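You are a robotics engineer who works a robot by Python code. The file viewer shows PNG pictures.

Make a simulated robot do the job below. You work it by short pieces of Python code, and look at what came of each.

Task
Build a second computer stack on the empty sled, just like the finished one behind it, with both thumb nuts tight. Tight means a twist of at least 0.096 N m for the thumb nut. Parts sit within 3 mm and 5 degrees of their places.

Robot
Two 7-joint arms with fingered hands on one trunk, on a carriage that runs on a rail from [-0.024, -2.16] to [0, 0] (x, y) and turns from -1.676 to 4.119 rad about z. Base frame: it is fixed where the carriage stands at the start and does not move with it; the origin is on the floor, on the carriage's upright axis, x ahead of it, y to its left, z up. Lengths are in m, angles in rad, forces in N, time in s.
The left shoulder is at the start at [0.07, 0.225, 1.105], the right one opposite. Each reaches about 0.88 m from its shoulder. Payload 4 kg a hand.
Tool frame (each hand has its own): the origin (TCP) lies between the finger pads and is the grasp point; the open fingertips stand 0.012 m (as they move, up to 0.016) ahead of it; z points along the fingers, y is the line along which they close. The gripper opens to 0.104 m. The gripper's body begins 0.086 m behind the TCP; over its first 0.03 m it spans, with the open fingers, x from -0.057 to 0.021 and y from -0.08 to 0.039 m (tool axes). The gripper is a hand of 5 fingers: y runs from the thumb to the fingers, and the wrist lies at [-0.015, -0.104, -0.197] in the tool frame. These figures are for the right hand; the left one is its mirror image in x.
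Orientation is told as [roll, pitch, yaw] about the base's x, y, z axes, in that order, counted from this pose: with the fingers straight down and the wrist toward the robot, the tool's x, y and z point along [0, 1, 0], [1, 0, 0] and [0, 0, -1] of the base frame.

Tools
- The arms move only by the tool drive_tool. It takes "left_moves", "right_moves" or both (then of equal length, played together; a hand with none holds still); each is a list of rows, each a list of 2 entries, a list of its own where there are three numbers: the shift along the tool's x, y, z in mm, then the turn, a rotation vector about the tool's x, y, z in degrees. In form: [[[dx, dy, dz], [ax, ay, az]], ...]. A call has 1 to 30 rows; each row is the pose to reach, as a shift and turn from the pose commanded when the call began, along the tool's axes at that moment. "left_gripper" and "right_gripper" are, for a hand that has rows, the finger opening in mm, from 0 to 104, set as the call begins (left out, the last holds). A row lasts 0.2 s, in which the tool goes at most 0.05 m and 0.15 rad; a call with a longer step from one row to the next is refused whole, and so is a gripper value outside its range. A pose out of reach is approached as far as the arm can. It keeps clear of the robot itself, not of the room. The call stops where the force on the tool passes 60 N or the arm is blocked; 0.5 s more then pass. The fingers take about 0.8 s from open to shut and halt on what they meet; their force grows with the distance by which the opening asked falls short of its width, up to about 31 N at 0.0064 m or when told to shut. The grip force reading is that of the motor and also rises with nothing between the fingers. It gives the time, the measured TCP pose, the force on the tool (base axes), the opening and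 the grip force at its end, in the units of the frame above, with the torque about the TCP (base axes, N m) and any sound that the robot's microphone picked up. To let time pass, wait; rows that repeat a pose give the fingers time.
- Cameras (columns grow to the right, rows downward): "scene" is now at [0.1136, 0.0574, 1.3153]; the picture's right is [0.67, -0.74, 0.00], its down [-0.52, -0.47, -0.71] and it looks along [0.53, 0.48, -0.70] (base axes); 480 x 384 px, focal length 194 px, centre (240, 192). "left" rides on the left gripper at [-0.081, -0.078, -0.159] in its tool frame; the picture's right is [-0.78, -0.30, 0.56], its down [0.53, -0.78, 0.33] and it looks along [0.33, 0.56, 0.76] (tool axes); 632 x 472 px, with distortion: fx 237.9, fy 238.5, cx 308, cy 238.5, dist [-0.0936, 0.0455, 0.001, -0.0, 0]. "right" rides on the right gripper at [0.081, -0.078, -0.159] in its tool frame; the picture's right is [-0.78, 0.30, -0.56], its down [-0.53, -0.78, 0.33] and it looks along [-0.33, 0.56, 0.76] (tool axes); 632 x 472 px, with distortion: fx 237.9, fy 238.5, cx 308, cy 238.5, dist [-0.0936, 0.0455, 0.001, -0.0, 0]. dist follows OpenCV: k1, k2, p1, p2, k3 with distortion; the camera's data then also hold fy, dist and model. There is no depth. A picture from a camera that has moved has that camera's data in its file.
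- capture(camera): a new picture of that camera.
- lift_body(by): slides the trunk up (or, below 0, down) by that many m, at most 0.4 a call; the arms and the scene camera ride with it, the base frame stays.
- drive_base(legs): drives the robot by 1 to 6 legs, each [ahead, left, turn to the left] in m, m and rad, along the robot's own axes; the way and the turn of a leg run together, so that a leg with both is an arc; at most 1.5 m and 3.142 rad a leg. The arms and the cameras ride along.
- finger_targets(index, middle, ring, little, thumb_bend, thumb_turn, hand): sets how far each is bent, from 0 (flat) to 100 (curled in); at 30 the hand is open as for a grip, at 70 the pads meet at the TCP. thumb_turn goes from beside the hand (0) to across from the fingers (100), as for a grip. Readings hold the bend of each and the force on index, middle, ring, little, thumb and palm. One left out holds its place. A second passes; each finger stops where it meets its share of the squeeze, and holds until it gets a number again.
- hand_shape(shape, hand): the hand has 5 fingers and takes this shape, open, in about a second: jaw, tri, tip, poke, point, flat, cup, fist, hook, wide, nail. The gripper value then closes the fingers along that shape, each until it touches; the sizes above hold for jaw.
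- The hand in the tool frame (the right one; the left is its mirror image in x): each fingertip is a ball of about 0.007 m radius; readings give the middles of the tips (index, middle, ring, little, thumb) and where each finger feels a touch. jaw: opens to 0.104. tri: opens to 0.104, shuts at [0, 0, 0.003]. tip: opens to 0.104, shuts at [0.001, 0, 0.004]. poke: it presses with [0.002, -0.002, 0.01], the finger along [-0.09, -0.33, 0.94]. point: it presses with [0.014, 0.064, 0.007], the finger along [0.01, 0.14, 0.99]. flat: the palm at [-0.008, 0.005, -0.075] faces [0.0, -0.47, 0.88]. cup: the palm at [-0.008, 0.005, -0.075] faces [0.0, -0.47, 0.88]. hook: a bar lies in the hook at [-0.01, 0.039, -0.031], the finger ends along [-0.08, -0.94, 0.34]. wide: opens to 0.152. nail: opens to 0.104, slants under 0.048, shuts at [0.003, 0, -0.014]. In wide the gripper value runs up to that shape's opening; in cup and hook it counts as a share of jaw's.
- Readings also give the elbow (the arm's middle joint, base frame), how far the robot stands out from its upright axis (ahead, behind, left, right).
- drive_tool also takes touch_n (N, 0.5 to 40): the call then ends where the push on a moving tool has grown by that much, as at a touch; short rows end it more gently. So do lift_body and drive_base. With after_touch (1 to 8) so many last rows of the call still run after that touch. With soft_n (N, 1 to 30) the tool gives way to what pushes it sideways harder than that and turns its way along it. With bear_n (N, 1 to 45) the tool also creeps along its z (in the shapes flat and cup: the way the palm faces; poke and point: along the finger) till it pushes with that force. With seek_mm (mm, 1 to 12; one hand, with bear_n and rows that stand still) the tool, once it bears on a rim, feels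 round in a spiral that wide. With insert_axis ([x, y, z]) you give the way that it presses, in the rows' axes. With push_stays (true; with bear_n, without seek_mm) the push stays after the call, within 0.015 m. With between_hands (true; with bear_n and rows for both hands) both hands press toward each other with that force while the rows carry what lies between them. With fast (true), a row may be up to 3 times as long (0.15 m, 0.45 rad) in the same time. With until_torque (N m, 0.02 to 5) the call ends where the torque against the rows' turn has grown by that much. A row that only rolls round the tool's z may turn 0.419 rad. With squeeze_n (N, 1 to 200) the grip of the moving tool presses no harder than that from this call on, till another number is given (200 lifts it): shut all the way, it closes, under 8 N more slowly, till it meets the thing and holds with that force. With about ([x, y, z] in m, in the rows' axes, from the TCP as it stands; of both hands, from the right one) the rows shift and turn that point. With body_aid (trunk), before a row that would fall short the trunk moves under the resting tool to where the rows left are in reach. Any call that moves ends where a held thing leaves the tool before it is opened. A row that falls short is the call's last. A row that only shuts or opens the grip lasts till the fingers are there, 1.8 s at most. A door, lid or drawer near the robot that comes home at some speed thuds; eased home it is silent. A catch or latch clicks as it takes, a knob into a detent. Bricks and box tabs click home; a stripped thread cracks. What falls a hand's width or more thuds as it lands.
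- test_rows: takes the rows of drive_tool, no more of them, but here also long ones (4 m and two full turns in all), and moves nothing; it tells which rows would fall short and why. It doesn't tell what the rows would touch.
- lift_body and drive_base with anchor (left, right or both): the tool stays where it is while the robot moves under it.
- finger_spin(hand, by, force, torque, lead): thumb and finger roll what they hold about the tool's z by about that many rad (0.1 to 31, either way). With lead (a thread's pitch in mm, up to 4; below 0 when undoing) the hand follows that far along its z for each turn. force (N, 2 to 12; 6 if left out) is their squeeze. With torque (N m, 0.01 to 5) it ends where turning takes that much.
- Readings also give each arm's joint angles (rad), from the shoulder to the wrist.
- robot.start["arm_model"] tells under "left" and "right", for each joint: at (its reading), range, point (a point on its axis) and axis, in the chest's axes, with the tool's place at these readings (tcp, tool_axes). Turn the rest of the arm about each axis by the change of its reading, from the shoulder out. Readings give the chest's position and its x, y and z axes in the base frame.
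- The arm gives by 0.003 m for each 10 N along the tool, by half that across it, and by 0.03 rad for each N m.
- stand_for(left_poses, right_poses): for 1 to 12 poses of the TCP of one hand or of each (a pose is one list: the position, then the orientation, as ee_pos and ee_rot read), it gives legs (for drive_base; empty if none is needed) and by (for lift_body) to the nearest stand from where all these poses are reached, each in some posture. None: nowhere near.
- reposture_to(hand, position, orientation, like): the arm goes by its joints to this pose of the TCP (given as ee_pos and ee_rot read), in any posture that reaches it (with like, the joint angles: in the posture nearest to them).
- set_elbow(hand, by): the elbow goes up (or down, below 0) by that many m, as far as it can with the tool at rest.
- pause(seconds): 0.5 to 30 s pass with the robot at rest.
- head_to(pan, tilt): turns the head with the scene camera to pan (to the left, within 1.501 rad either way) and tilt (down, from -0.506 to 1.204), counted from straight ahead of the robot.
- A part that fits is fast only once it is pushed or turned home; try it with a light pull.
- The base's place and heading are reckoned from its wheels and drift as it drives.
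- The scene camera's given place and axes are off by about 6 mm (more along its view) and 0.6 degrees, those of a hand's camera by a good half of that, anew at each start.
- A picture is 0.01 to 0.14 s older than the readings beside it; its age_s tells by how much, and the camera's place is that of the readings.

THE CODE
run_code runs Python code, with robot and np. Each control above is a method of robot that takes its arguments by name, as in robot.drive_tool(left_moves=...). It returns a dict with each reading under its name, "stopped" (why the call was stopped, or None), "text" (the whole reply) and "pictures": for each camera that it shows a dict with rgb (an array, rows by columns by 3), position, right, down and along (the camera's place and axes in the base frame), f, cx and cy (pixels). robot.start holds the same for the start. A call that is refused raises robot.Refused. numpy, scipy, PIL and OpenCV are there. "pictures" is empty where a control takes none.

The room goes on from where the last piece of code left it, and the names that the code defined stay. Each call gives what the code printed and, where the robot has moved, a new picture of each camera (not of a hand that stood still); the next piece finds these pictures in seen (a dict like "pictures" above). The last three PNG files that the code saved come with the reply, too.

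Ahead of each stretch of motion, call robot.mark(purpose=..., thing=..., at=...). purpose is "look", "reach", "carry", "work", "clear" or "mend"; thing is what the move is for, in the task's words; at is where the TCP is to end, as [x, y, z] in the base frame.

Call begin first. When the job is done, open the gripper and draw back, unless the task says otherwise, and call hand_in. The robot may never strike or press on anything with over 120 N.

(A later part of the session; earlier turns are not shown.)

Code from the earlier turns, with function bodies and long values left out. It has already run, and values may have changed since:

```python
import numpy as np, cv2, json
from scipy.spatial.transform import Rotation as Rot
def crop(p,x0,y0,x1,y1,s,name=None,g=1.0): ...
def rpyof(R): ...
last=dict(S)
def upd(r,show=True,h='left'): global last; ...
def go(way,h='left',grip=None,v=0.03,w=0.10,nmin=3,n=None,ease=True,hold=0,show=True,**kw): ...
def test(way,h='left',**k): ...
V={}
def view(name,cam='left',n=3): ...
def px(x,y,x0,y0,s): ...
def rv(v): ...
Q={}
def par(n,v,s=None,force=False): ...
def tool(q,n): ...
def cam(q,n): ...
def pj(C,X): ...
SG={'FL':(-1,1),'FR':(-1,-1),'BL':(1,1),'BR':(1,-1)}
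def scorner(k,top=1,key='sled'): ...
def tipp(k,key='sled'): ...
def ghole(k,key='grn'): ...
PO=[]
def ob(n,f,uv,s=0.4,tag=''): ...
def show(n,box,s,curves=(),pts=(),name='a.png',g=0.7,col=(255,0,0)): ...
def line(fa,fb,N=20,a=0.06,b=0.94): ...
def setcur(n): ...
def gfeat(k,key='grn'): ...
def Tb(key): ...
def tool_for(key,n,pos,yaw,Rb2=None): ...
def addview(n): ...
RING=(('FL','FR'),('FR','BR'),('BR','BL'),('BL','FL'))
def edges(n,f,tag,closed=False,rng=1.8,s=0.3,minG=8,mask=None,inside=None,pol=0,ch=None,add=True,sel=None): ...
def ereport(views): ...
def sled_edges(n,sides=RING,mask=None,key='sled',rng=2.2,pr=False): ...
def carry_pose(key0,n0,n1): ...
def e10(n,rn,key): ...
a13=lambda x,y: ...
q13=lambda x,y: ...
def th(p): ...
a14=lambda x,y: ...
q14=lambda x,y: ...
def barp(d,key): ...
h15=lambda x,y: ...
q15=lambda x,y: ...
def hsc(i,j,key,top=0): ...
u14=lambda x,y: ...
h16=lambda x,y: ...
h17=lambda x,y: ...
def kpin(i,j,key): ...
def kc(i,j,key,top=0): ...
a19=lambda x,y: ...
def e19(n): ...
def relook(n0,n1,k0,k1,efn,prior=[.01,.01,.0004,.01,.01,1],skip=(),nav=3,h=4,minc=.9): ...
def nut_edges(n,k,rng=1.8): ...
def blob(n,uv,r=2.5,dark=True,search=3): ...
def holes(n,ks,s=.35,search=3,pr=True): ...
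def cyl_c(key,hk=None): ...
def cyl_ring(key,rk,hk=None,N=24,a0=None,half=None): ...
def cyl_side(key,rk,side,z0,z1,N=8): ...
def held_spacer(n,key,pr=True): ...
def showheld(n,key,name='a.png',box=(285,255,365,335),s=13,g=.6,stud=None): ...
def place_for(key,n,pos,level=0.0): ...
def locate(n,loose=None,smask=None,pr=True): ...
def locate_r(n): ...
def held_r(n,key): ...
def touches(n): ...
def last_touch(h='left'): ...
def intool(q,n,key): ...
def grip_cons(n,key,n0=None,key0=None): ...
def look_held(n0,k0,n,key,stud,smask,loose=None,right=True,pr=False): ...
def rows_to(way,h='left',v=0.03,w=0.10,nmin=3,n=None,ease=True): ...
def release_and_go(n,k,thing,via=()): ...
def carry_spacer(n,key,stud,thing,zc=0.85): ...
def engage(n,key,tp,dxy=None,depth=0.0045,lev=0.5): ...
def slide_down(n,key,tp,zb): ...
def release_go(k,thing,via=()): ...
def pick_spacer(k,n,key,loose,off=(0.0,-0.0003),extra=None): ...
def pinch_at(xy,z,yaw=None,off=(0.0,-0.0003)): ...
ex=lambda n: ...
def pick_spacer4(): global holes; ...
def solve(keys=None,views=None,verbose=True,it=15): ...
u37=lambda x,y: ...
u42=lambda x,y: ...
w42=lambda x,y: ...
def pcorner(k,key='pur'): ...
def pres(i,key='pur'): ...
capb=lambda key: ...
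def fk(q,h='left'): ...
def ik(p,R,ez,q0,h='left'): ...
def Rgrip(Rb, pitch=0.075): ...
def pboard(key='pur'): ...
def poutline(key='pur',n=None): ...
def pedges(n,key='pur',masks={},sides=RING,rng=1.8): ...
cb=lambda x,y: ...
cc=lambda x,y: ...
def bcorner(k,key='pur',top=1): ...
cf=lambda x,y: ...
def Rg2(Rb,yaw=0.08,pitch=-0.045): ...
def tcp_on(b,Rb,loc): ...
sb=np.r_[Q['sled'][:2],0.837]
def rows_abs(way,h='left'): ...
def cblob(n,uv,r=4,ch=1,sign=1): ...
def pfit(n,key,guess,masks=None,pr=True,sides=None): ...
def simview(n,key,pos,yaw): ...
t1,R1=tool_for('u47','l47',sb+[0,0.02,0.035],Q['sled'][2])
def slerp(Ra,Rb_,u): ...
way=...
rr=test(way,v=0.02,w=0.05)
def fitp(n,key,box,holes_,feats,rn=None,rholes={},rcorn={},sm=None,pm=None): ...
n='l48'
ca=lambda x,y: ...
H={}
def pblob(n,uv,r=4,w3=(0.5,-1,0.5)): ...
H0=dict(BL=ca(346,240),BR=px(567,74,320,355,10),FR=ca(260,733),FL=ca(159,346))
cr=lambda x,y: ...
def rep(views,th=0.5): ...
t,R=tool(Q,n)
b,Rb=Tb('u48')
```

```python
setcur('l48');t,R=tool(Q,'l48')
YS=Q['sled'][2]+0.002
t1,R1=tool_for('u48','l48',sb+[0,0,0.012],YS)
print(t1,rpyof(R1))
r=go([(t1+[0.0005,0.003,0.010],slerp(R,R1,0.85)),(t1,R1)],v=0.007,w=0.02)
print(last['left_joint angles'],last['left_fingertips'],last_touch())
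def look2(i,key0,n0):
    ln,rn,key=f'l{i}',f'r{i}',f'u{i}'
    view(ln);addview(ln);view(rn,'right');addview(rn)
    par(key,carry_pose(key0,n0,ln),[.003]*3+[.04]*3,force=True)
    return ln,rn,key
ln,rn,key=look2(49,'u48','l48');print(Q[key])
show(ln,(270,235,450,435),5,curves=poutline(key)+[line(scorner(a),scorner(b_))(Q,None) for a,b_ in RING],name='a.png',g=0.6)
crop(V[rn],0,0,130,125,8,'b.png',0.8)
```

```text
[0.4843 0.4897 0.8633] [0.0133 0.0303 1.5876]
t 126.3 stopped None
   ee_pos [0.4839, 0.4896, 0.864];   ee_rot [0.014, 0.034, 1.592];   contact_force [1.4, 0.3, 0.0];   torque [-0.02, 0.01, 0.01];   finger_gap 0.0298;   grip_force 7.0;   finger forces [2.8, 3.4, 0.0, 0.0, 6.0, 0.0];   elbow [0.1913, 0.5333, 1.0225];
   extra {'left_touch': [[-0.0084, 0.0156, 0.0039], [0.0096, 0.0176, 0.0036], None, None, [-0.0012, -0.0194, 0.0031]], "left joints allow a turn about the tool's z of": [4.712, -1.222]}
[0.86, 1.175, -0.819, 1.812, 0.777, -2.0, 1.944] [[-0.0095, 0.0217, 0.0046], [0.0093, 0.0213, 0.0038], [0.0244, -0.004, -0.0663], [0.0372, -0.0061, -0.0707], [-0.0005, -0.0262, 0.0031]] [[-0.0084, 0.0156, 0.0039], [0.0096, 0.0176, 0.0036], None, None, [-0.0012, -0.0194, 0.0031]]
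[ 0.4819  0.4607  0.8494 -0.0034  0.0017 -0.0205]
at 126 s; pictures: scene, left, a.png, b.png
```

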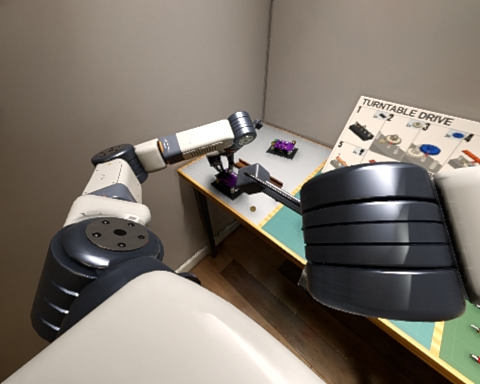

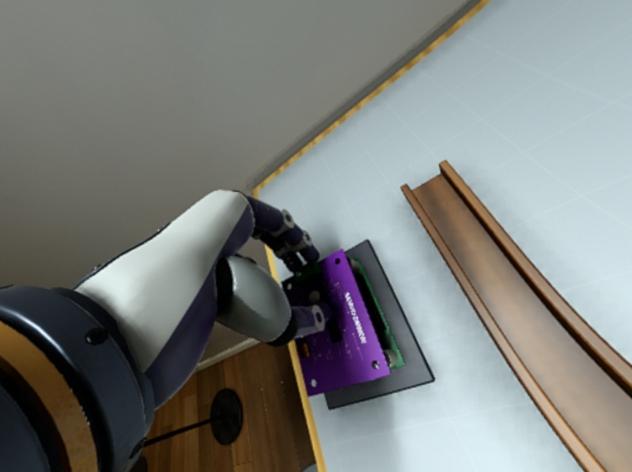

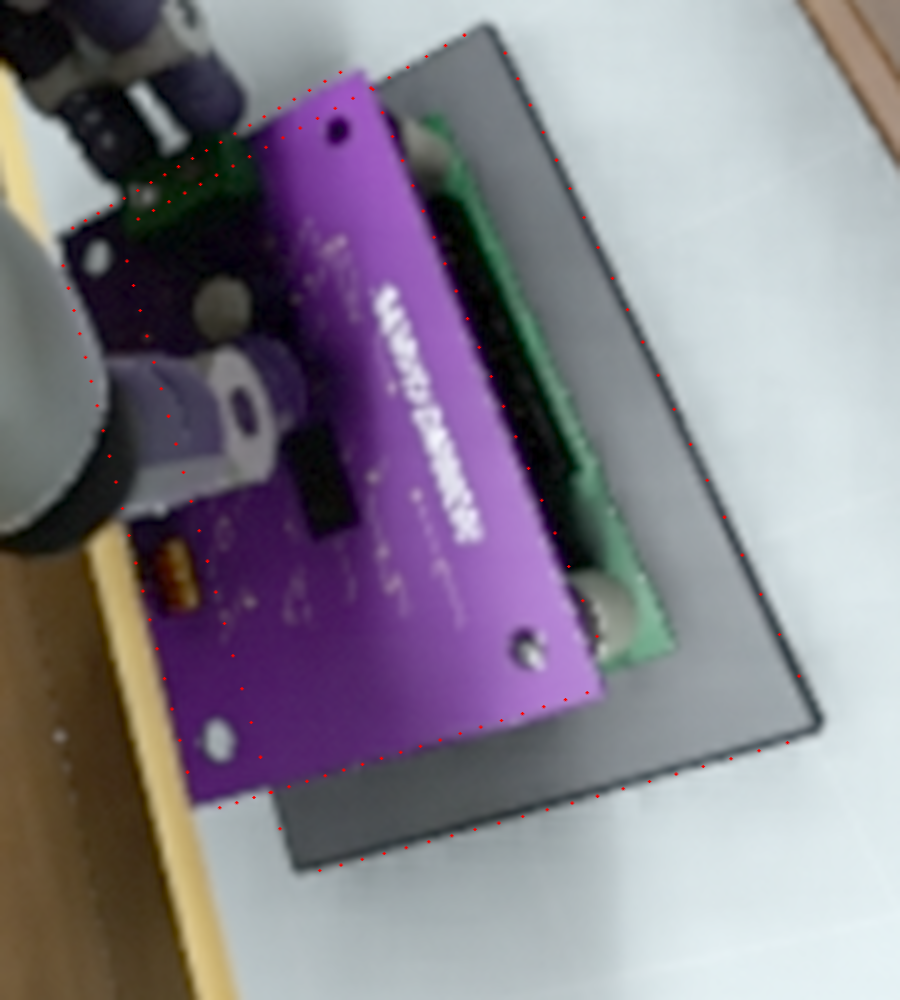

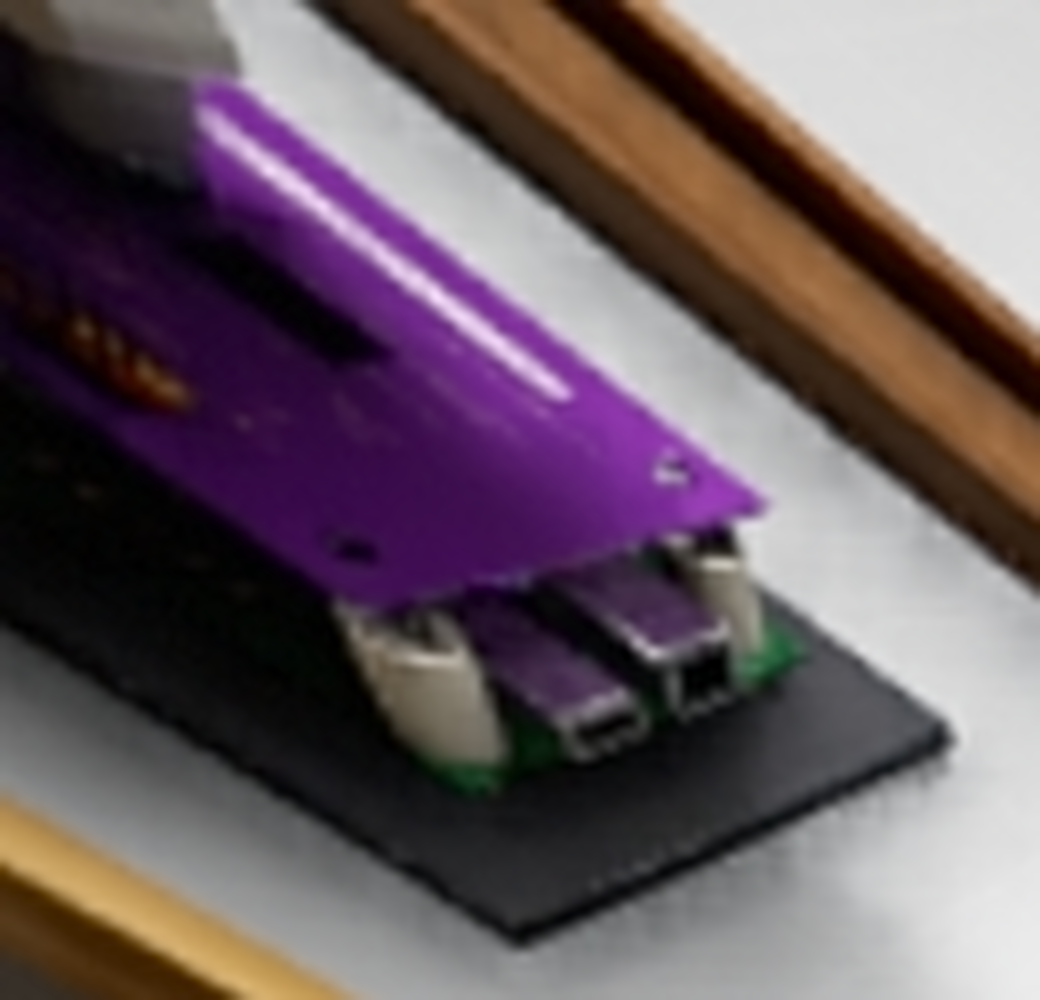

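```python
n='l49';ca=lambda x,y:px(x,y,270,235,5)
H0=dict(BL=ca(337,130),BR=ca(527,648),FR=ca(218,740),FL=ca(97,257))
H1={k:pblob(n,H0[k],4.2 if k[1]=='R' else 3.4) for k in H0}
for k in H0: print(k,(H1[k]-H0[k]).round(2))
fitp(n,key,None,H0,dict(p_cap=ca(222,305),p_chip=ca(321,480)))
solve([key],[n],verbose=False)
for _ in range(2):
    print(pedges(n,key,masks={'FLFR':lambda u:u[:,1]>355,'BLFL':lambda u:(u[:,0]>322)},sides=[RING[0],RING[1],RING[3]]))
    sled_edges(n,[RING[1],RING[2]],pr=True);sled_edges(n,[RING[0]],mask=lambda u:u[:,1]>396,pr=True);sled_edges(n,[RING[3]],mask=lambda u:u[:,0]>348,pr=True)
    solve([key,'v_'+n],[n],verbose=False)
locate_r(rn)
PO[:]=[o for o in PO if not(o[0]==rn and (o[4][0]=='p' or o[4]=='tBR'))]
ob(rn,ghole('BR',key),cr(676,468),0.4,'phBR');ob(rn,ghole('FR',key),cr(352,548),0.35,'phFR');ob(rn,pcorner('BR',key),cr(772,503),0.6,'pBR');ob(rn,gfeat('p_chip',key),cr(290,300),1.0,'pchip')
print(edges(rn,line(pcorner('BR',key),pcorner('BL',key),N=24),'peBRBL',ch=[0,1,0],pol=1,inside=Q[key][:3],mask=lambda u:u[:,0]>33))
solve([key,'v_'+n,'v_'+rn],[n,rn]);ereport([n,rn]);rep([n,rn])
t,R=tool(Q,n);b,Rb=Tb(key);print(((t-b)@Rb*1000).round(1),Rot.from_matrix(R.T@Rg2(Rb)).as_rotvec().round(3))
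for k in SG: print(k,((ghole(k,key)(Q,n)-tipp(k)(Q,n))*1000).round(1))
show(n,(355,345,400,385),22,pts=[tipp('BR')(Q,None),ghole('BR',key)(Q,n)],name='a.png',g=0.9)
show(rn,(30,45,105,100),13,curves=poutline(key),pts=[tipp(k)(Q,None) for k in SG]+[ghole(k,key)(Q,n) for k in SG],name='b.png',g=0.6)
```

```text
BL [-0.18  0.14]
BR [0.92 0.64]
FR [-0.12  0.1 ]
FL [ 0.27 -0.16]
{'FLFR': (7, -0.43, 0.09), 'FRBR': (7, -0.51, 0.22), 'BLFL': (7, -0.53, 0.17)}
l49 FR BR 1 (20, 0.02, 0.12)
l49 BR BL 0 (20, -0.36, 0.09)
l49 FL FR 1 (1, 0.0, 0.0)
l49 BL FL 1 (4, 0.38, 0.04)
{'FLFR': (7, -0.2, 0.11), 'FRBR': (8, -0.21, 0.18), 'BLFL': (7, -0.26, 0.2)}
l49 FR BR 1 (20, -0.18, 0.1)
l49 BR BL 0 (20, -0.19, 0.1)
l49 FL FR 1 (1, -0.6, 0.0)
l49 BL FL 1 (4, -0.05, 0.05)
(16, -0.44, 0.16)
u49 [480.7 460.3 847.7  14.2  13.3 -44.5] +- [0.1 0.1 0.2 4.4 5.3 2.5]
v_l49 [-0.1 -0.  -1.2  0.   0.8  0.8] +- [0.1 0.1 0.3 1.7 1.9 1.1]
v_r49 [-0.3 -0.4  0.2  0.2 -0.7  0.2] +- [0.7 0.7 0.8 1.6 1.7 1.4]
rms 0.54 141
l49 peFLFR 7 0.03 0.1 | l49 peFRBR 8 0.06 0.21 | l49 peBLFL 7 0.02 0.19 | l49 sFRBR 20 -0.01 0.09 | l49 sBRBL 20 0.01 0.1 | l49 sFLFR 1 0.59 0.0 | l49 sBLFL 4 -0.0 0.05 | r49 sFLFR 9 -0.03 0.13 | r49 sFRBR 20 0.03 0.12 | r49 sBRBL 3 0.03 0.04 | r49 peBRBL 16 0.03 0.09 | 
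l49 p_cap [-0.07  0.92] | l49 p_chip [-0.21 -0.47] | r49 sFR [-0.02  0.94] | r49 sBR [-0.2   0.85] | r49 phBR [-0.54  0.75] | r49 pchip [-0.7  -0.39] | 
[ 1.8 30.  14.3] [-0.004 -0.004 -0.013]
FL [[-0.4  0.4  4.3]]
FR [[-1.8  0.4  9.2]]
BL [[-0.5 -0.5  9.6]]
BR [[-1.8 -0.5  2.5]]
at 126 s; pictures: a.png, b.png
```

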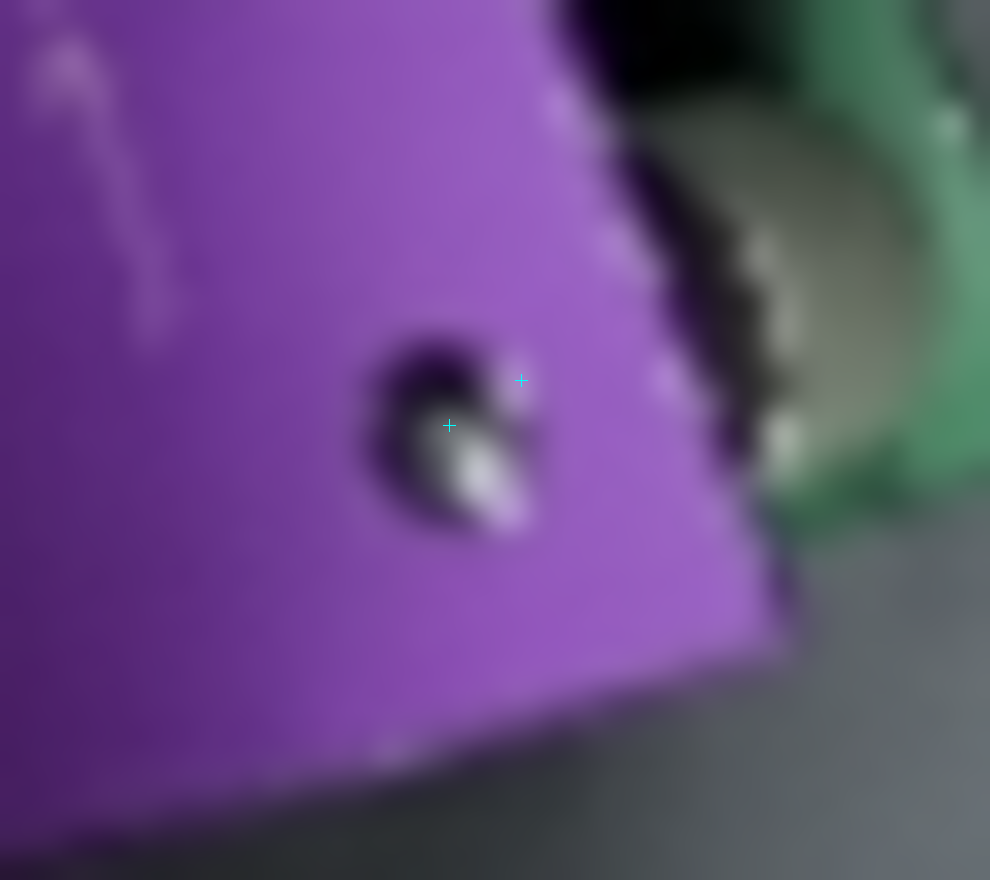

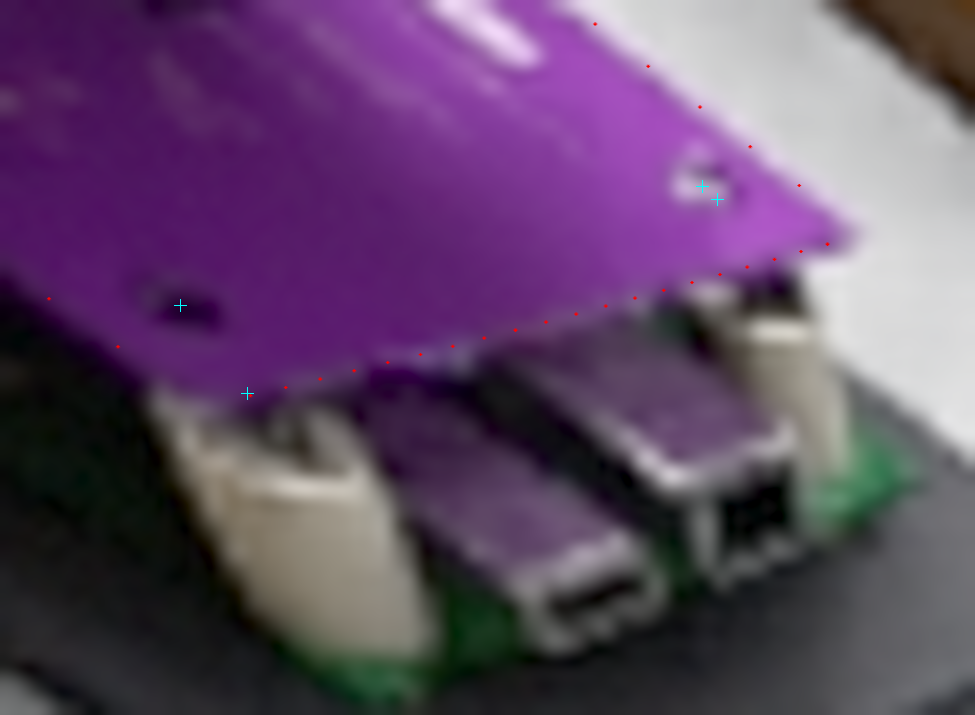

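```python
setcur(ln)
t1,R1=tool_for(key,ln,np.r_[sb[:2],0.8478],Q['sled'][2]);t,R=tool(Q,ln)
print((t1-t)*1000,rpyof(R1))
r=go([(t1,R1),(t1-[0,0,0.0055],R1)],n=7,touch_n=3,hold=2)
print(last['left_joint angles'],last['left_fingertips'],last_touch())
k0,l0_=key,ln
ln,rn,key=look2(50,k0,l0_);print(Q[key])
show(ln,(270,235,450,435),5,curves=poutline(key)+[line(scorner(a),scorner(b_))(Q,None) for a,b_ in RING],name='a.png',g=0.6)
crop(V[rn],0,0,130,125,8,'b.png',0.8)
```

```text
[ 0.4488  0.324  -0.2505] [0.0036 0.0486 1.6099]
t 128.3 stopped None
   ee_pos [0.4847, 0.4897, 0.8583];   ee_rot [0.009, 0.041, 1.604];   contact_force [0.5, 0.2, -0.4];   torque [0.02, 0.03, -0.03];   finger_gap 0.0298;   grip_force 7.1;   finger forces [3.1, 3.5, 0.0, 0.0, 6.2, 0.1];   elbow [0.1876, 0.5346, 1.0255];
   extra {'left_mean force': [0.06, 0.18, -0.37], 'left_touch': [[-0.0092, 0.0158, 0.0039], [0.0087, 0.0165, 0.0036], None, None, [0.0001, -0.0192, 0.0035]], 'right_mean force': [-0.09, 0.09, -0.17], "left joints allow a turn about the tool's z of": [4.712, -1.047]}
[0.845, 1.175, -0.815, 1.805, 0.778, -1.984, 1.962] [[-0.0095, 0.0217, 0.0046], [0.0093, 0.0213, 0.0038], [0.0244, -0.004, -0.0663], [0.0372, -0.0061, -0.0707], [0.0007, -0.0249, 0.0028]] [[-0.0092, 0.0158, 0.0039], [0.0087, 0.0165, 0.0036], None, None, [0.0001, -0.0192, 0.0035]]
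[ 0.4817  0.4599  0.8431  0.0065  0.0057 -0.0341]
at 128 s; pictures: scene, left, a.png, b.png
```

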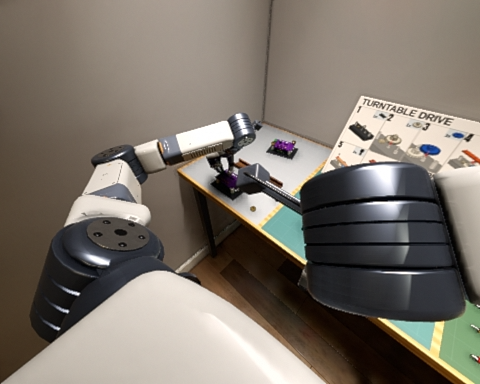

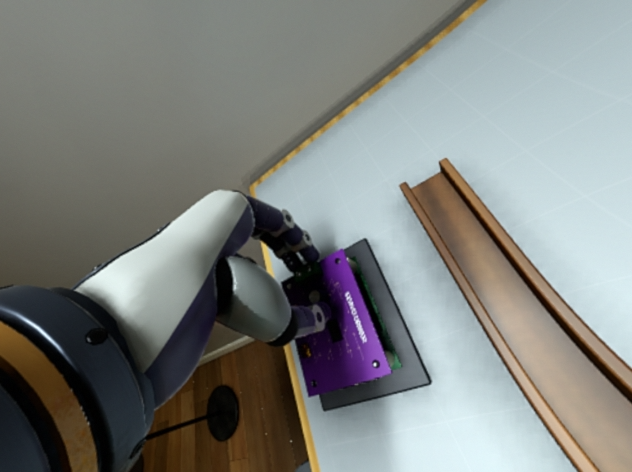

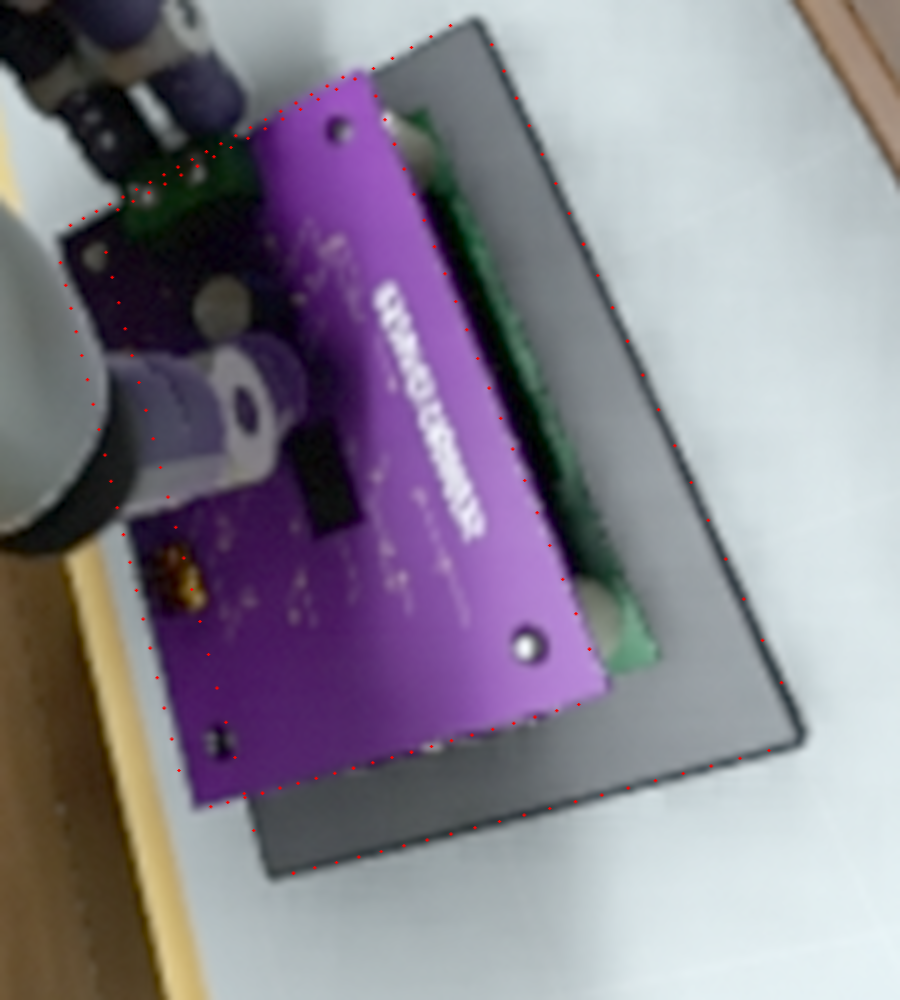

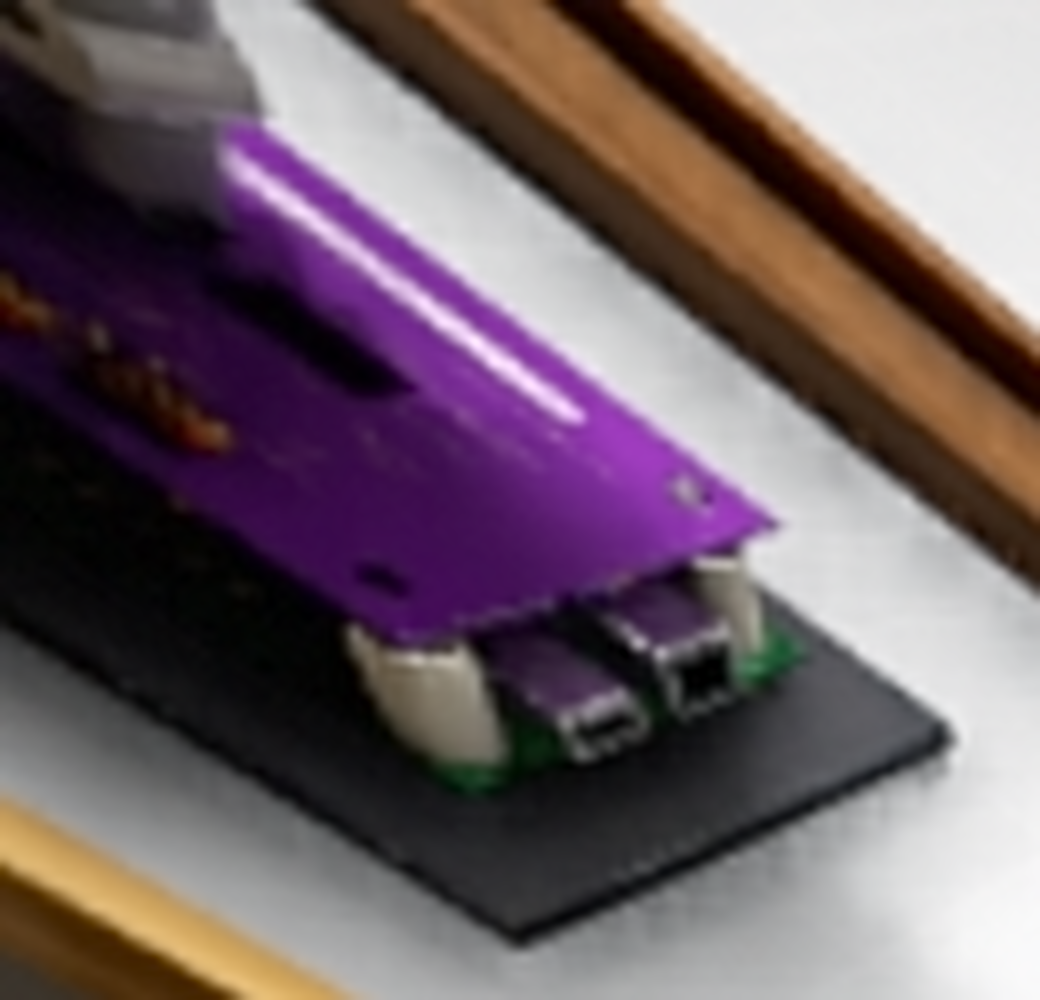

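```python
def fit2(ln,rn,key,H0,feats,RH,pr=True,masks=None):
    n=ln
    fitp(n,key,None,H0,feats)
    solve([key],[n],verbose=False)
    for _ in range(2):
        pedges(n,key,masks=masks or {'FLFR':lambda u:u[:,1]>355,'BLFL':lambda u:(u[:,0]>322)},sides=[RING[0],RING[1],RING[3]])
        sled_edges(n,[RING[1],RING[2]]);sled_edges(n,[RING[3]],mask=lambda u:u[:,0]>pj(cam(Q,n),pcorner('BL',key)(Q,n))[0,0]+4)
        solve([key,'v_'+n],[n],verbose=False)
    locate_r(rn)
    PO[:]=[o for o in PO if not(o[0]==rn and (o[4][0]=='p' or o[4]=='tBR'))]
    for k,uv in RH.items():
        if k=='cBR': ob(rn,pcorner('BR',key),uv,0.6,'pBR')
        else: ob(rn,ghole(k,key),uv,0.4,'ph'+k)
    solve([key,'v_'+n,'v_'+rn],[n,rn],verbose=False)
    edges(rn,line(pcorner('BR',key),pcorner('BL',key),N=24),'peBRBL',ch=[0,1,0],pol=1,inside=Q[key][:3],mask=lambda u:u[:,0]>40)
    solve([key,'v_'+n,'v_'+rn],[n,rn],verbose=[key]);rep([n,rn],0.7)
    t,R=tool(Q,n);b,Rb=Tb(key);print('tcp in board',((t-b)@Rb*1000).round(1),Rot.from_matrix(R.T@Rg2(Rb)).as_rotvec().round(3))
    for k in SG: print(k,(ghole(k,key)(Q,n)[0][:2]-tipp(k)(Q,n)[0][:2]).round(4)*1000,round(ghole(k,key)(Q,n)[0][2]+.0004,4),end='; ')
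    print()
fit2(ln,rn,key,dict(BL=ca(340,130),BR=ca(529,645),FR=ca(221,742)),dict(p_cap=ca(221,307),p_chip=ca(325,478),p_ta=ca(196,173),p_tb=ca(147,197)),dict(FR=cr(380,578),cBR=cr(784,523)))
setcur(ln);t,R=tool(Q,ln)
dz=Q[key][2]-0.837
if abs(Q[key][:2]-sb[:2]).max()<0.0012:
    robot.mark(purpose='work',thing='purple add-on board',at=(t-[0,0,dz]).round(4).tolist())
    t1,R1=tool_for(key,ln,np.r_[sb[:2],0.8360],Q['sled'][2]);print((t1-t)*1000,Rot.from_matrix(R.T@R1).as_rotvec())
    r=go([(t1,slerp(R,R1,0.7))],n=8,touch_n=5,hold=2)
    print(last['left_fingertips'],last_touch())
    k0,l0_=key,ln
    ln,rn,key=look2(51,k0,l0_);print(Q[key])
    show(ln,(270,235,450,435),5,curves=poutline(key)+[line(scorner(a),scorner(b_))(Q,None) for a,b_ in RING],name='a.png',g=0.6)
    crop(V[rn],0,0,130,125,8,'b.png',0.8)
```

```text
u50 [482.2 460.3 842.    7.8  -2.7 -33. ] +- [0.1 0.1 0.2 5.1 6.  2.5]
rms 1.07 143
l50 p_ta [-0.45 -1.12] | l50 p_tb [-1.05 -0.96] | r50 sFR [-0.14  0.96] | r50 sBR [-0.33  0.91] | 
tcp in board [ 1.4 30.2 13.9] [-0.005 -0.013 -0.013]
FL [0.6 0. ] 0.8422; FR [0.1 0.1] 0.8416; BL [ 0.6 -0.2] 0.8423; BR [ 0.1 -0.2] 0.8417; 
[-0.4783  0.217  -6.1955] [ 0.0077  0.0029 -0.0056]
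t 130.5 stopped None
   ee_pos [0.483, 0.4912, 0.8525];   ee_rot [0.001, 0.047, 1.612];   contact_force [-0.4, -0.5, 0.2];   torque [0.02, 0.05, -0.04];   finger_gap 0.0299;   grip_force 7.1;   finger forces [2.9, 3.5, 0.0, 0.1, 6.5, 0.0];   elbow [0.1833, 0.5304, 1.0244];
   extra {'left_mean force': [0.08, -0.03, -0.32], 'left_touch': [[-0.0084, 0.0158, 0.0039], [0.0096, 0.0169, 0.0047], None, None, [-0.0008, -0.0203, 0.0031]], 'right_mean force': [-0.13, -0.22, -0.21], "left joints allow a turn about the tool's z of": [4.712, -1.047]}
[[-0.0095, 0.0217, 0.0046], [0.009, 0.0224, 0.0031], [0.0244, -0.004, -0.0663], [0.0372, -0.0061, -0.0707], [0.0007, -0.0249, 0.0028]] [[-0.0084, 0.0158, 0.0039], [0.0096, 0.0169, 0.0047], None, None, [-0.0008, -0.0203, 0.0031]]
[ 0.4816  0.4601  0.8383  0.0023 -0.0106 -0.0259]
at 131 s; pictures: scene, left, a.png, b.png
```

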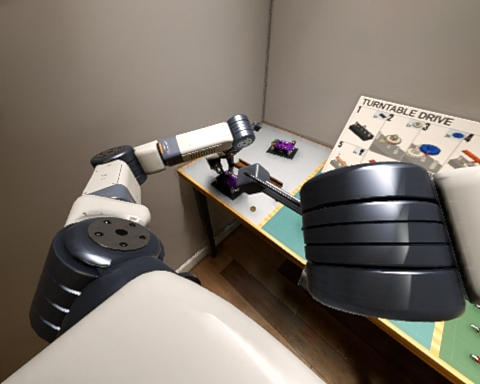

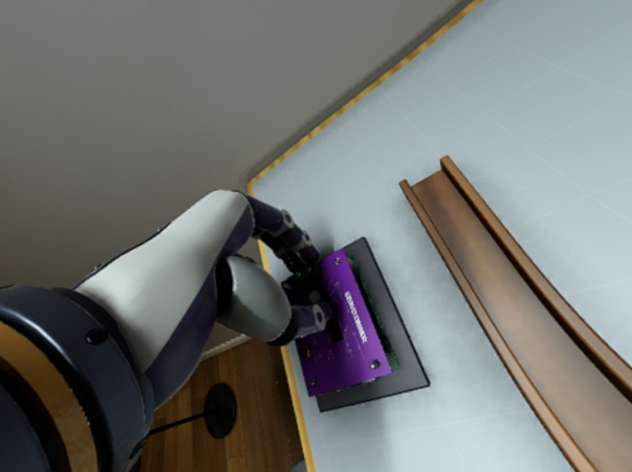

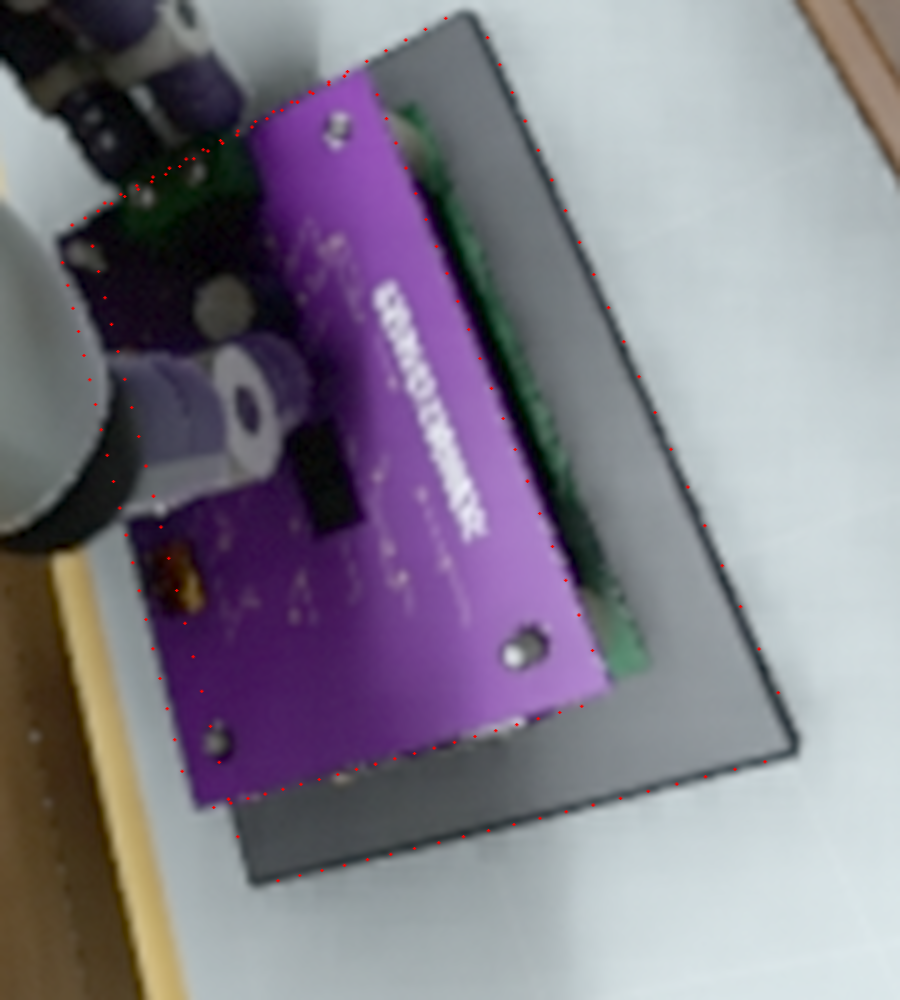

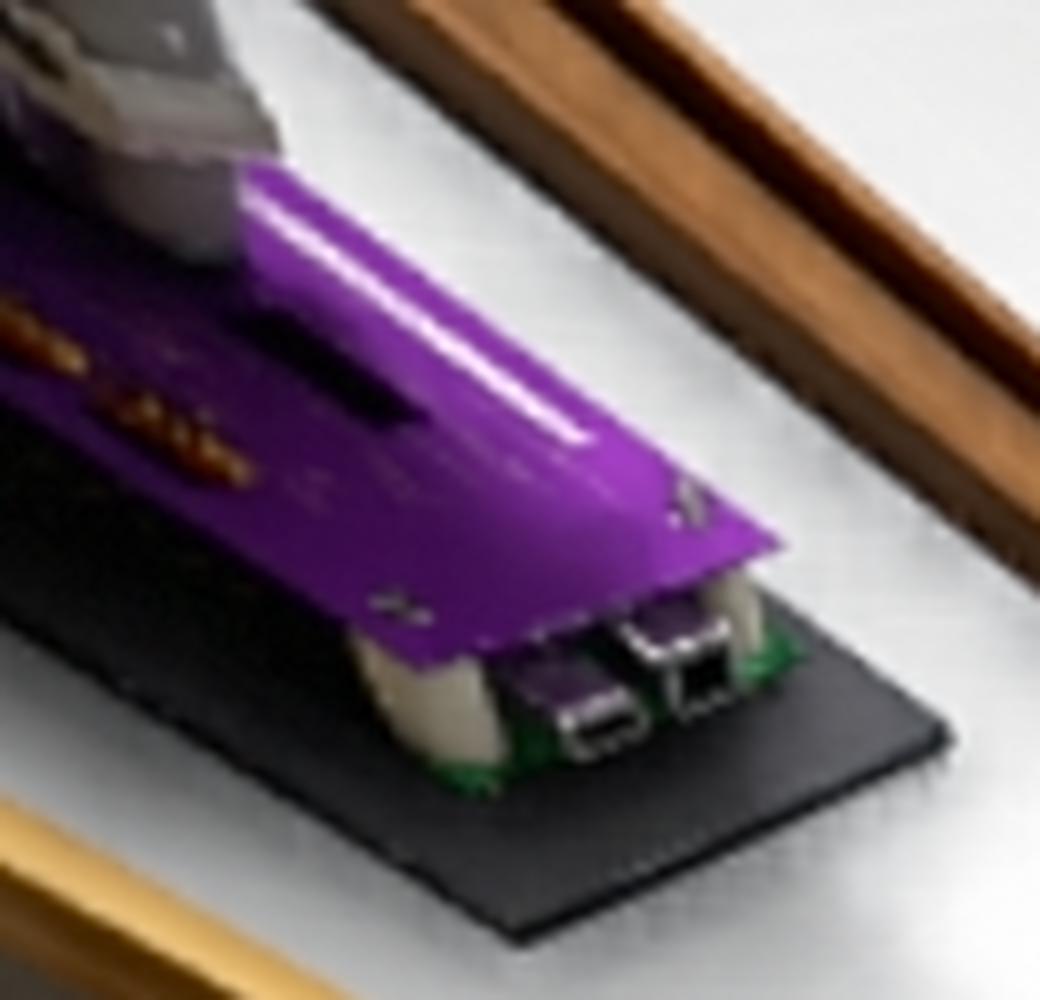

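```python
fit2(ln,rn,key,dict(BL=ca(338,130),BR=ca(529,646),FR=ca(220,742)),dict(p_cap=ca(223,307),p_chip=ca(325,478)),dict(FR=cr(402,607),cBR=cr(790,545)))
r=upd(robot.drive_tool(left_moves=[[[0,0,0],[0,0,0]]]*8,bear_n=8))
print(r['text'][:900])
k0,l0_=key,ln
ln,rn,key=look2(52,k0,l0_);print(Q[key])
show(ln,(270,235,450,435),5,curves=poutline(key)+[line(scorner(a),scorner(b_))(Q,None) for a,b_ in RING],name='a.png',g=0.6)
crop(V[rn],0,0,130,125,8,'b.png',0.8)
```

```text
u51 [482.1 460.7 837.2  12.8   0.8 -16.4] +- [0.2 0.1 0.2 5.5 6.3 2.6]
rms 1.37 138
l51 phBR [ 0.44 -0.68] | l51 p_chip [-0.7  -0.42] | r51 sFR [-0.09  0.95] | r51 sBR [-0.24  1.  ] | r51 pBR [-0.75 -0.08] | 
tcp in board [ 1.5 30.1 13.3] [-0.016 -0.003 -0.021]
FL [-0.2 -0. ] 0.8378; FR [ 0.6 -0. ] 0.8368; BL [-0.2  0.6] 0.8377; BR [0.7 0.5] 0.8367; 
t 132.3 stopped None
   ee_pos [0.4842, 0.4893, 0.85];   ee_rot [-0.003, 0.046, 1.613];   contact_force [0.1, 0.2, 7.9];   torque [-0.04, -0.02, -0.04];   finger_gap 0.0314;   grip_force 7.3;   finger forces [3.5, 4.1, 0.0, 0.0, 7.7, 0.1];   elbow [0.1852, 0.5333, 1.022];
   extra {'left_mean force': [-0.52, 0.14, 6.23], 'left_touch': [[-0.008, 0.0162, 0.0044], [0.0084, 0.0172, 0.0031], None, None, [-0.0007, -0.0199, 0.0025]], 'right_mean force': [-0.09, -0.21, 0.05], "left joints allow a turn about the tool's z of": [4.712, -1.047], 'heard': 'snap'}
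time_s: 132.3
left_ee_pos: [0.4842, 0.4893, 0.85]
left_ee_rot: [-0.003, 0.046, 1.613]
left_contact_force: [0.1, 0.2, 7.9]
left_mean force: [-0.52, 0.14, 6.23]
left_torque: [-0.04, -0.02, -0.04]
left_finger_gap: 0.0314
left_grip_force: 7.3
left_shape: tri
left_bend: [59.0, 59.0, 100.0, 100.0, 57.0, 100.0]
left_finger forces: [3.5, 4.1, 0.0, 0.0, 7.7, 0.1]
left_fingertips: [[-0.0089, 0.0205, 0.0042], [0.009, 0.0224, 0.0031], [0.0244, -0.004, -0.0663], [0.0372, -0.0061, -0.0707], [0.0007, -0.0249, 0.0028]]
left_touch: [[-0.008, 0.0162, 0.0044], [0.0084, 0.0172, 0.0031], -, -, [-0.0007, -0.0199, 0.0025]]
left_joint angles: [0.824, 1.178, -0.812, 1.803, 0.778, -1.96, 1.981]
left_elbow: [0.1852, 0.5333, 1.022]
right_ee_pos: [0.3064, 0.0604, 1.0202]
right_ee_rot: [0.004, -0.001, -0.002]
right_contact_force: [0.6, 0.4, -0.3]
right_mean force: [-0.09, -0.21, 0.05]
right_torque: [-0.03, -0.02, 0.0
[ 0.4816  0.4604  0.8361  0.0146 -0.0033 -0.0166]
at 132 s; pictures: scene, a.png, b.png
```

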